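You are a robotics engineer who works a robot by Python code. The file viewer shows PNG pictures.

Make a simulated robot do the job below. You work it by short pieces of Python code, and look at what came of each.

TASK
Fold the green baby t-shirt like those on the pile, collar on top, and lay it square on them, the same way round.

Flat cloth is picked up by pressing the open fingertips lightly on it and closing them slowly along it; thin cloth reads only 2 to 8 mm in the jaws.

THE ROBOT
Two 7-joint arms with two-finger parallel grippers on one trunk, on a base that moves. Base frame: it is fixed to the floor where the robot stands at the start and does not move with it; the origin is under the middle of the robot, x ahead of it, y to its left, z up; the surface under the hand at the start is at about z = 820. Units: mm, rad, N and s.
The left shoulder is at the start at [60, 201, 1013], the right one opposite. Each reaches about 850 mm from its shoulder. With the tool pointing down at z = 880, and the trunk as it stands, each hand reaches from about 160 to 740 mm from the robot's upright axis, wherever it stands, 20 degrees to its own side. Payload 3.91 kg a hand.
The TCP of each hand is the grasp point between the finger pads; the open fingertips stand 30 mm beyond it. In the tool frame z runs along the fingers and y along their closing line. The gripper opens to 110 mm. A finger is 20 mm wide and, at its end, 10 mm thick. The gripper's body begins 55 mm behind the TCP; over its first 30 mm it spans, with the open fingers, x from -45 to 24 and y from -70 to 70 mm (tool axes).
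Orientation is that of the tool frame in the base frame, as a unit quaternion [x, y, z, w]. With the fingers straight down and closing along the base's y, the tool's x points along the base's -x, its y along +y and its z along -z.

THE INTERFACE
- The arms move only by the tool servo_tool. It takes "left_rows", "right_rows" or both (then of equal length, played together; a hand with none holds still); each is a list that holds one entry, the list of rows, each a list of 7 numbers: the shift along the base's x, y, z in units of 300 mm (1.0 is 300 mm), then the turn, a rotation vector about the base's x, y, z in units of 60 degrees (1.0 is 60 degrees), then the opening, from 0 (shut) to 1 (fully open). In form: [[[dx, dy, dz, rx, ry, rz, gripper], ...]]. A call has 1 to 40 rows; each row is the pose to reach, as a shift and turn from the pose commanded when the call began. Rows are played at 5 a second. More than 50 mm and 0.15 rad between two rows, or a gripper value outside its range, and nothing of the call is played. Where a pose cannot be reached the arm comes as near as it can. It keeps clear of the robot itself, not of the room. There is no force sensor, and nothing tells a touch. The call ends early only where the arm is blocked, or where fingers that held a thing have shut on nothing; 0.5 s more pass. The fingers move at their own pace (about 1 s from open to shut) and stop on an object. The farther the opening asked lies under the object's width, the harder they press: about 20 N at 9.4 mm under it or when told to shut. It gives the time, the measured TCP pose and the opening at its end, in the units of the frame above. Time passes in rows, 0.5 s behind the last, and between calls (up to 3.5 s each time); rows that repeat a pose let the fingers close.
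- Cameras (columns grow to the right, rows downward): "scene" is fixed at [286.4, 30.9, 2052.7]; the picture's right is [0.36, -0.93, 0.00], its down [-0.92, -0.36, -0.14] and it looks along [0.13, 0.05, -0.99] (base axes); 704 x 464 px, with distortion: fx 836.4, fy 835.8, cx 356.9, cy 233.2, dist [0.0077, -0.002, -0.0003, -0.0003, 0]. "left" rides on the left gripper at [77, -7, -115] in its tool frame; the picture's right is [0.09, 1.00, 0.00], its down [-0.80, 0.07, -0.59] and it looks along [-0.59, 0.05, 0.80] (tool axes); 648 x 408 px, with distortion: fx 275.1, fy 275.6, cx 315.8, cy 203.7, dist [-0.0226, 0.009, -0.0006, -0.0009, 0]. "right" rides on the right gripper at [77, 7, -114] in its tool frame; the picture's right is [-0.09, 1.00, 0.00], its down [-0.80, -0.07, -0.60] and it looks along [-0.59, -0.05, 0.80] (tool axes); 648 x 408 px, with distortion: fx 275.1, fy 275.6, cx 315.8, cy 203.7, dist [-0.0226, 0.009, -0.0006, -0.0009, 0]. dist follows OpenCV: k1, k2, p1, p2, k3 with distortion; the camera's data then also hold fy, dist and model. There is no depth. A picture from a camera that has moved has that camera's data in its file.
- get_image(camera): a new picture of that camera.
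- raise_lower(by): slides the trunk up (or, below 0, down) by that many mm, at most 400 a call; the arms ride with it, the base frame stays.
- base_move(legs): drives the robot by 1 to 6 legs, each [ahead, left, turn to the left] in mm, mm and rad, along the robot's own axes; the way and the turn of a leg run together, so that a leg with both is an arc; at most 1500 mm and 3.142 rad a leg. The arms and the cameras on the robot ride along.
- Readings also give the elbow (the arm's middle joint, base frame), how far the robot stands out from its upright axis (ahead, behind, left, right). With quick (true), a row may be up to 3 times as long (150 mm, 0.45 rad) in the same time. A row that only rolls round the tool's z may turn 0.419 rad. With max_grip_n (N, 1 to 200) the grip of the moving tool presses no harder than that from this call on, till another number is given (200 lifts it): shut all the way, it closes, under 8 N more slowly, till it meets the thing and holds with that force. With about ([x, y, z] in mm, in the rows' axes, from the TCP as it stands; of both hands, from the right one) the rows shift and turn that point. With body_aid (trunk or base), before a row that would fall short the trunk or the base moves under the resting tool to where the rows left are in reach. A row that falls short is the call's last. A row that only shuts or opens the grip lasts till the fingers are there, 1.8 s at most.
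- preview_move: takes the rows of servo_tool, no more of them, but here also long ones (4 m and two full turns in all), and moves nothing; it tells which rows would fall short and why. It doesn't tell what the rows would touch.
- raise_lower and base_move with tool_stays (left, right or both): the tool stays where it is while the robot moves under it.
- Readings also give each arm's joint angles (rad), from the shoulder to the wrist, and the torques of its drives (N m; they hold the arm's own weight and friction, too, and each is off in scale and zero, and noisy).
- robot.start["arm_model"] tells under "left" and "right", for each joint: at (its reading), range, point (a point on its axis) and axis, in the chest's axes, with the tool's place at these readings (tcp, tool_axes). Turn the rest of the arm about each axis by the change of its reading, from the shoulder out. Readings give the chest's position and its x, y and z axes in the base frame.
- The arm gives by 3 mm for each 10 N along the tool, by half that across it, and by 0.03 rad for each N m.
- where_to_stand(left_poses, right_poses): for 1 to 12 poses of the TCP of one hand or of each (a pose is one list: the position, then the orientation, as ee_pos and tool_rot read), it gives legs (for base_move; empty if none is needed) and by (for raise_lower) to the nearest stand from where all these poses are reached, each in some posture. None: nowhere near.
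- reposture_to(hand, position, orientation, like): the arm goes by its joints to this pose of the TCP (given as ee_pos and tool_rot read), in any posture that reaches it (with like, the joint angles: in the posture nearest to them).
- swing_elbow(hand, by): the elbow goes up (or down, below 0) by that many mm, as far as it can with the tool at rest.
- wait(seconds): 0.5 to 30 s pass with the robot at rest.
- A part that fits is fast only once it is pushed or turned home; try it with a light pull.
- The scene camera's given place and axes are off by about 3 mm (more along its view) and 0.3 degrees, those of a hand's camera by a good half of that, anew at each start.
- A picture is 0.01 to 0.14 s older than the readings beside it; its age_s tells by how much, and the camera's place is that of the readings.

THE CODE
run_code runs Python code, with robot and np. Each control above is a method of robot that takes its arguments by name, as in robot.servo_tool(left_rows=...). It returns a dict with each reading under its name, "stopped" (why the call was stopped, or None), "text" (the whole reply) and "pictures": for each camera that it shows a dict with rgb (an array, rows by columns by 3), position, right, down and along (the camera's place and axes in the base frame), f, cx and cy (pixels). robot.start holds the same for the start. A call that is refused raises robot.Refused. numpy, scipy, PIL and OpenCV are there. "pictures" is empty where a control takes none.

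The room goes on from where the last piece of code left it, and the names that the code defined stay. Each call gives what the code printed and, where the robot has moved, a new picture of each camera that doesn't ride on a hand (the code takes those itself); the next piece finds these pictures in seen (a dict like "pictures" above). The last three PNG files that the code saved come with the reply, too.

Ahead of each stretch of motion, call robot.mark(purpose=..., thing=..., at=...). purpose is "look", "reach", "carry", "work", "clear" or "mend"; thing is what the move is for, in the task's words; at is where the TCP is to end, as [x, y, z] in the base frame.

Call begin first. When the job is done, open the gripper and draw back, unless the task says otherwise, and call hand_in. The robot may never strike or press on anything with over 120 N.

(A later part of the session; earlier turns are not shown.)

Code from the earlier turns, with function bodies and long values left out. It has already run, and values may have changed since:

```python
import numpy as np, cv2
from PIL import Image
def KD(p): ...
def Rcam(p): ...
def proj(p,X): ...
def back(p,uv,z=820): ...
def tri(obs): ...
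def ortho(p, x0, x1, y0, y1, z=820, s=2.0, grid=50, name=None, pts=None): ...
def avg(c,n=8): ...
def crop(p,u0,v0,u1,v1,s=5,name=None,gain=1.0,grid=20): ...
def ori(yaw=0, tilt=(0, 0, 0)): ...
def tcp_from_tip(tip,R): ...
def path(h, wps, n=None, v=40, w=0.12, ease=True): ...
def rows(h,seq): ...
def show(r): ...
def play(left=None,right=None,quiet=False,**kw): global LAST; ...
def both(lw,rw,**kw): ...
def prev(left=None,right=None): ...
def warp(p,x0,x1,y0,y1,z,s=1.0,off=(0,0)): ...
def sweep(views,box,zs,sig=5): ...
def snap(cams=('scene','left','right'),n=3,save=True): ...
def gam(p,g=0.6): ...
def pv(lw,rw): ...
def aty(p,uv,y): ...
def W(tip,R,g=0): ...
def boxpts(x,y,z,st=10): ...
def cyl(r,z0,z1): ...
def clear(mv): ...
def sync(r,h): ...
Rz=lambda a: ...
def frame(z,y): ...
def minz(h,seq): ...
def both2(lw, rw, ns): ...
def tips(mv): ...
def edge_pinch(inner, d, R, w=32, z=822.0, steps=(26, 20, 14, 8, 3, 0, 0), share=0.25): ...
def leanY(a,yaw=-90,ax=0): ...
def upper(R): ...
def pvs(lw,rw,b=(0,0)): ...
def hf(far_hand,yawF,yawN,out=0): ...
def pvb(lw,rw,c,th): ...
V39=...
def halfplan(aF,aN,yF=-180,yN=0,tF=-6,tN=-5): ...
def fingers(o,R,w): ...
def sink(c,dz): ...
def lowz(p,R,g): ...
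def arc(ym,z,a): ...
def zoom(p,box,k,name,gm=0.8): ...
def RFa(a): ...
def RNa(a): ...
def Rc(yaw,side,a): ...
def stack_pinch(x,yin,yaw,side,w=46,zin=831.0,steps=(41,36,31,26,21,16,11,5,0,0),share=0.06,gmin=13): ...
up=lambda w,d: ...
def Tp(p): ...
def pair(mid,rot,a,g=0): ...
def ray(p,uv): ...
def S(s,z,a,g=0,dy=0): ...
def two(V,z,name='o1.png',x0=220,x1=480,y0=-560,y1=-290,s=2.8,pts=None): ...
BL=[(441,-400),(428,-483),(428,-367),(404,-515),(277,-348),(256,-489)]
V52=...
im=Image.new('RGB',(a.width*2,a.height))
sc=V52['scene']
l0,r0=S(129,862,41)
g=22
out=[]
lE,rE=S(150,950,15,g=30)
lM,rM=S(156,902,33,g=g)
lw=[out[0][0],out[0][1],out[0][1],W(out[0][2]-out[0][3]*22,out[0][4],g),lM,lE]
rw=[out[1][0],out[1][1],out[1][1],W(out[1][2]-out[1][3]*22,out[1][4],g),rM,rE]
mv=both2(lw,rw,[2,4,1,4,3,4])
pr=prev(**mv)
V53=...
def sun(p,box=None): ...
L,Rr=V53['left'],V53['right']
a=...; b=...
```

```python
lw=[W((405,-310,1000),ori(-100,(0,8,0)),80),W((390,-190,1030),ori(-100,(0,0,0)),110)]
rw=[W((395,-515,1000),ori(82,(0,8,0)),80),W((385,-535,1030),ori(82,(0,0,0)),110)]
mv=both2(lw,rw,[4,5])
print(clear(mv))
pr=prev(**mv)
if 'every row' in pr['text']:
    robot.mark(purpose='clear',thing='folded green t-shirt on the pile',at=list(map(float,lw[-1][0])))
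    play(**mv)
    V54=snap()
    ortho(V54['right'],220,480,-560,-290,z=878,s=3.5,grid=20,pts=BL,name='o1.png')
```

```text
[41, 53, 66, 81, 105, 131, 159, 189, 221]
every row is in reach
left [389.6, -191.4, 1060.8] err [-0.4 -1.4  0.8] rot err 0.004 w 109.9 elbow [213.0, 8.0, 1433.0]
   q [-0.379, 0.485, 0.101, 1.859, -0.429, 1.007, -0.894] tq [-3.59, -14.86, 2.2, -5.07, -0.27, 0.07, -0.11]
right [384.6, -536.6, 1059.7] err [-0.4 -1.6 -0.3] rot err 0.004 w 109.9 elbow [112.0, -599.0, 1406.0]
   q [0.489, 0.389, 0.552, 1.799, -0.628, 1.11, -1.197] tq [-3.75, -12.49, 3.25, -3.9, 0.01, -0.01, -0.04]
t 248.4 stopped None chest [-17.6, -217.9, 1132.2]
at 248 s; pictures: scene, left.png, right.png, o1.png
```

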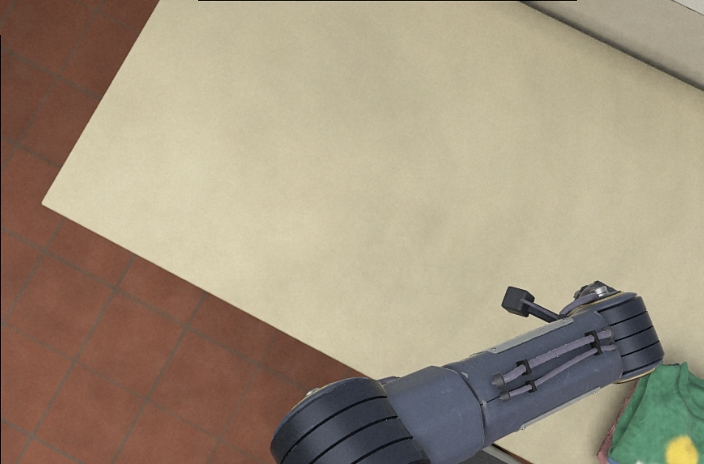

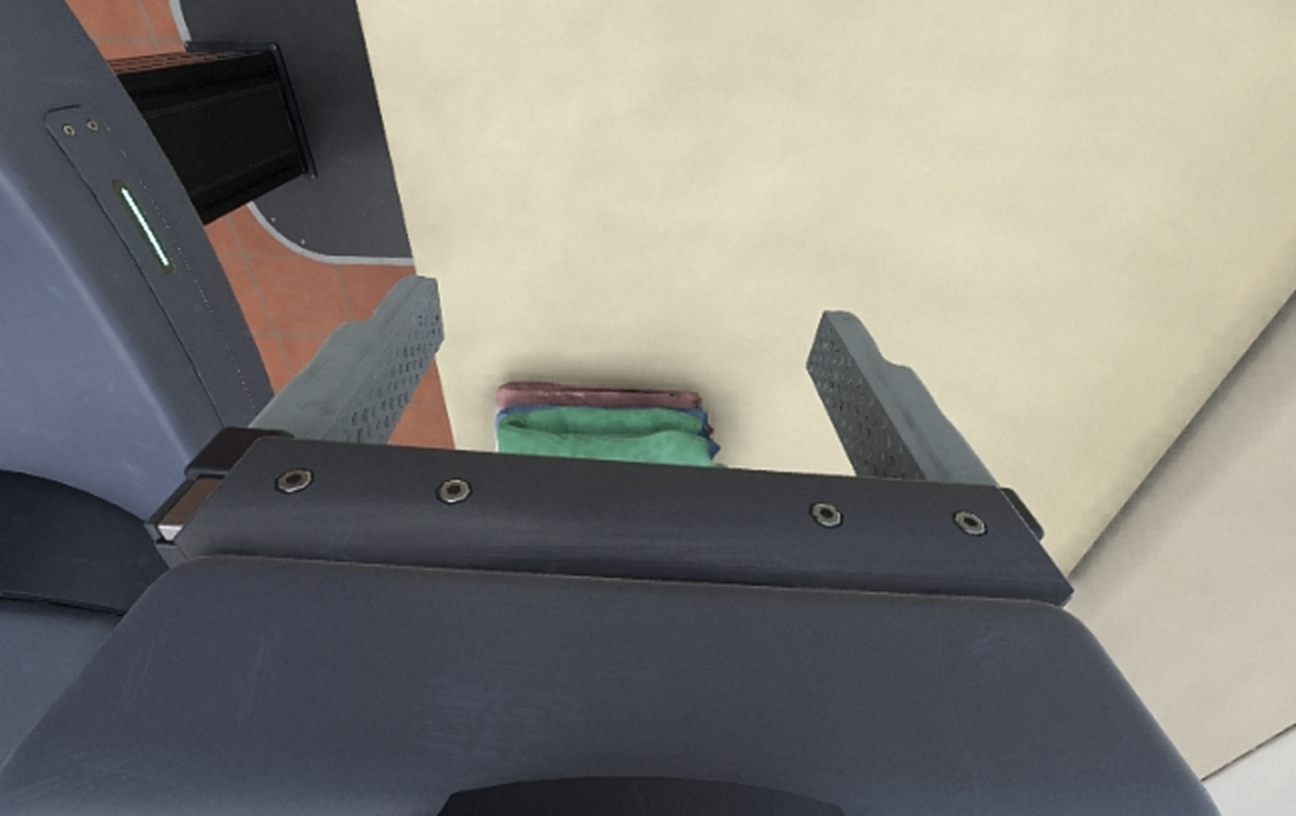

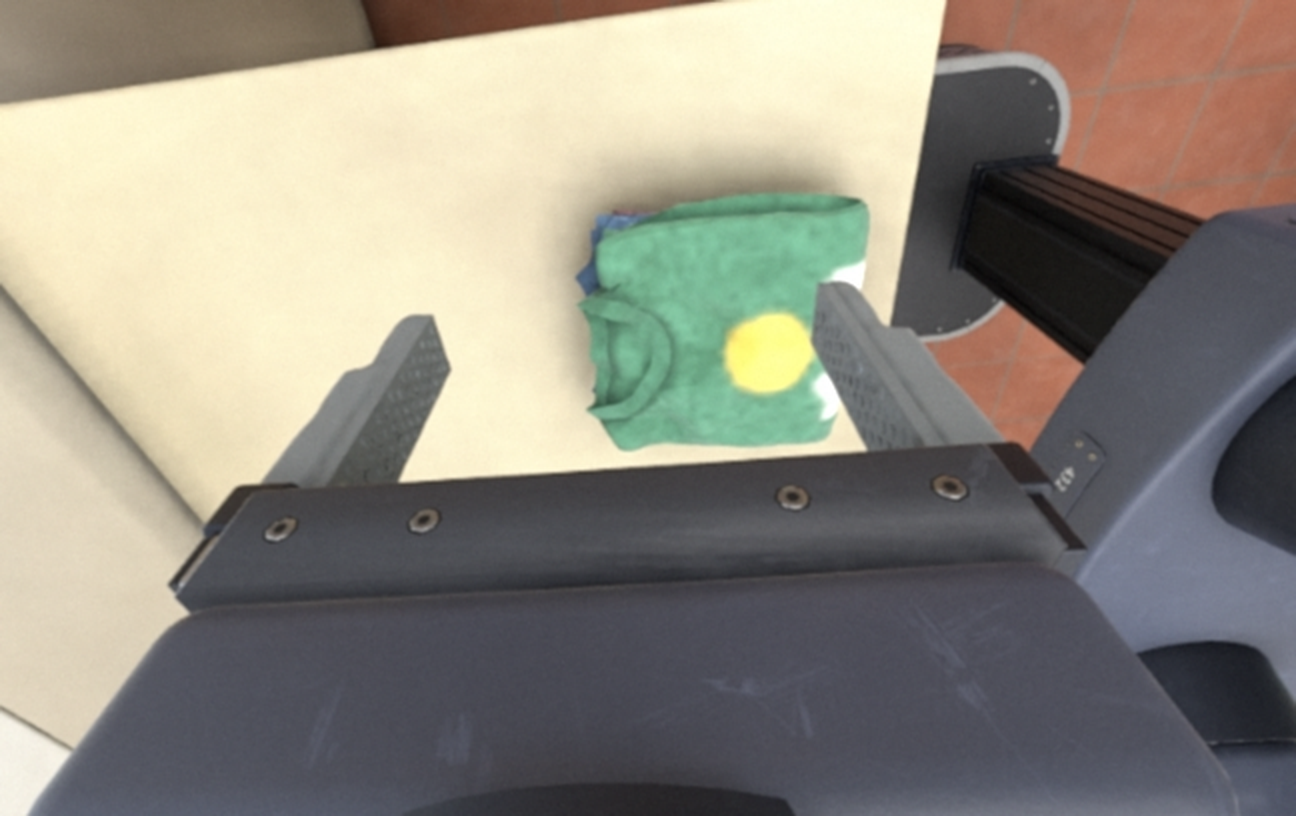

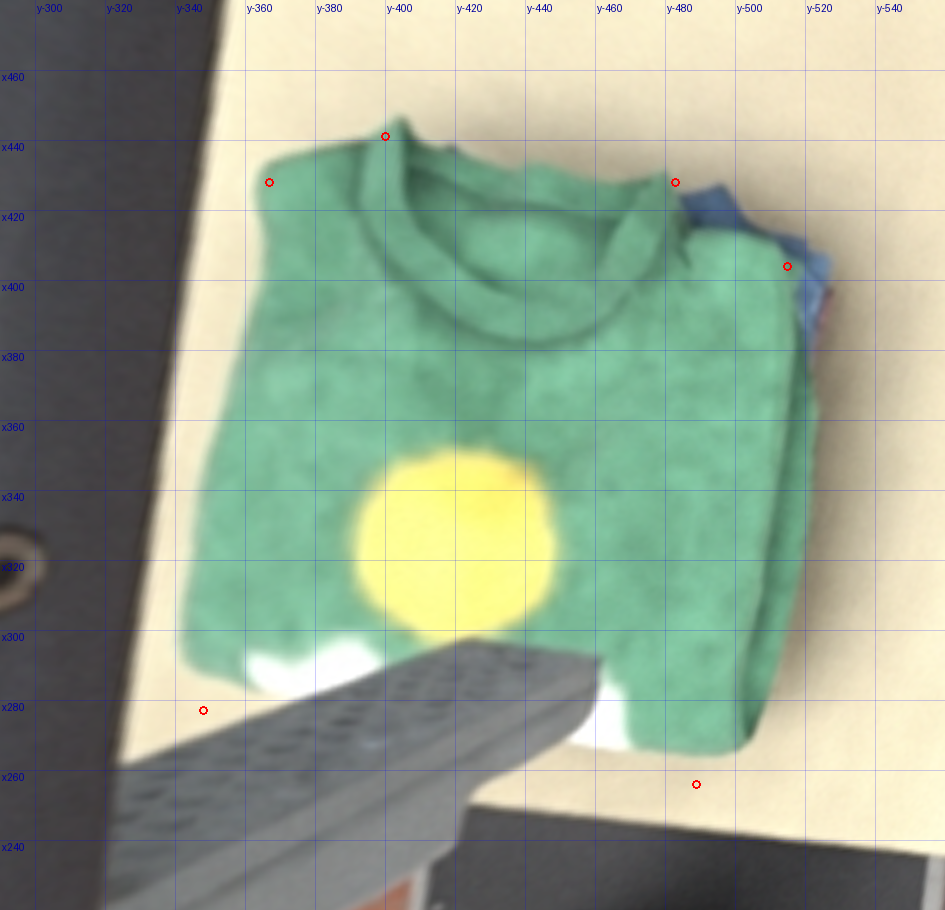

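Request:
hand_in()

```text
Handed in.
```

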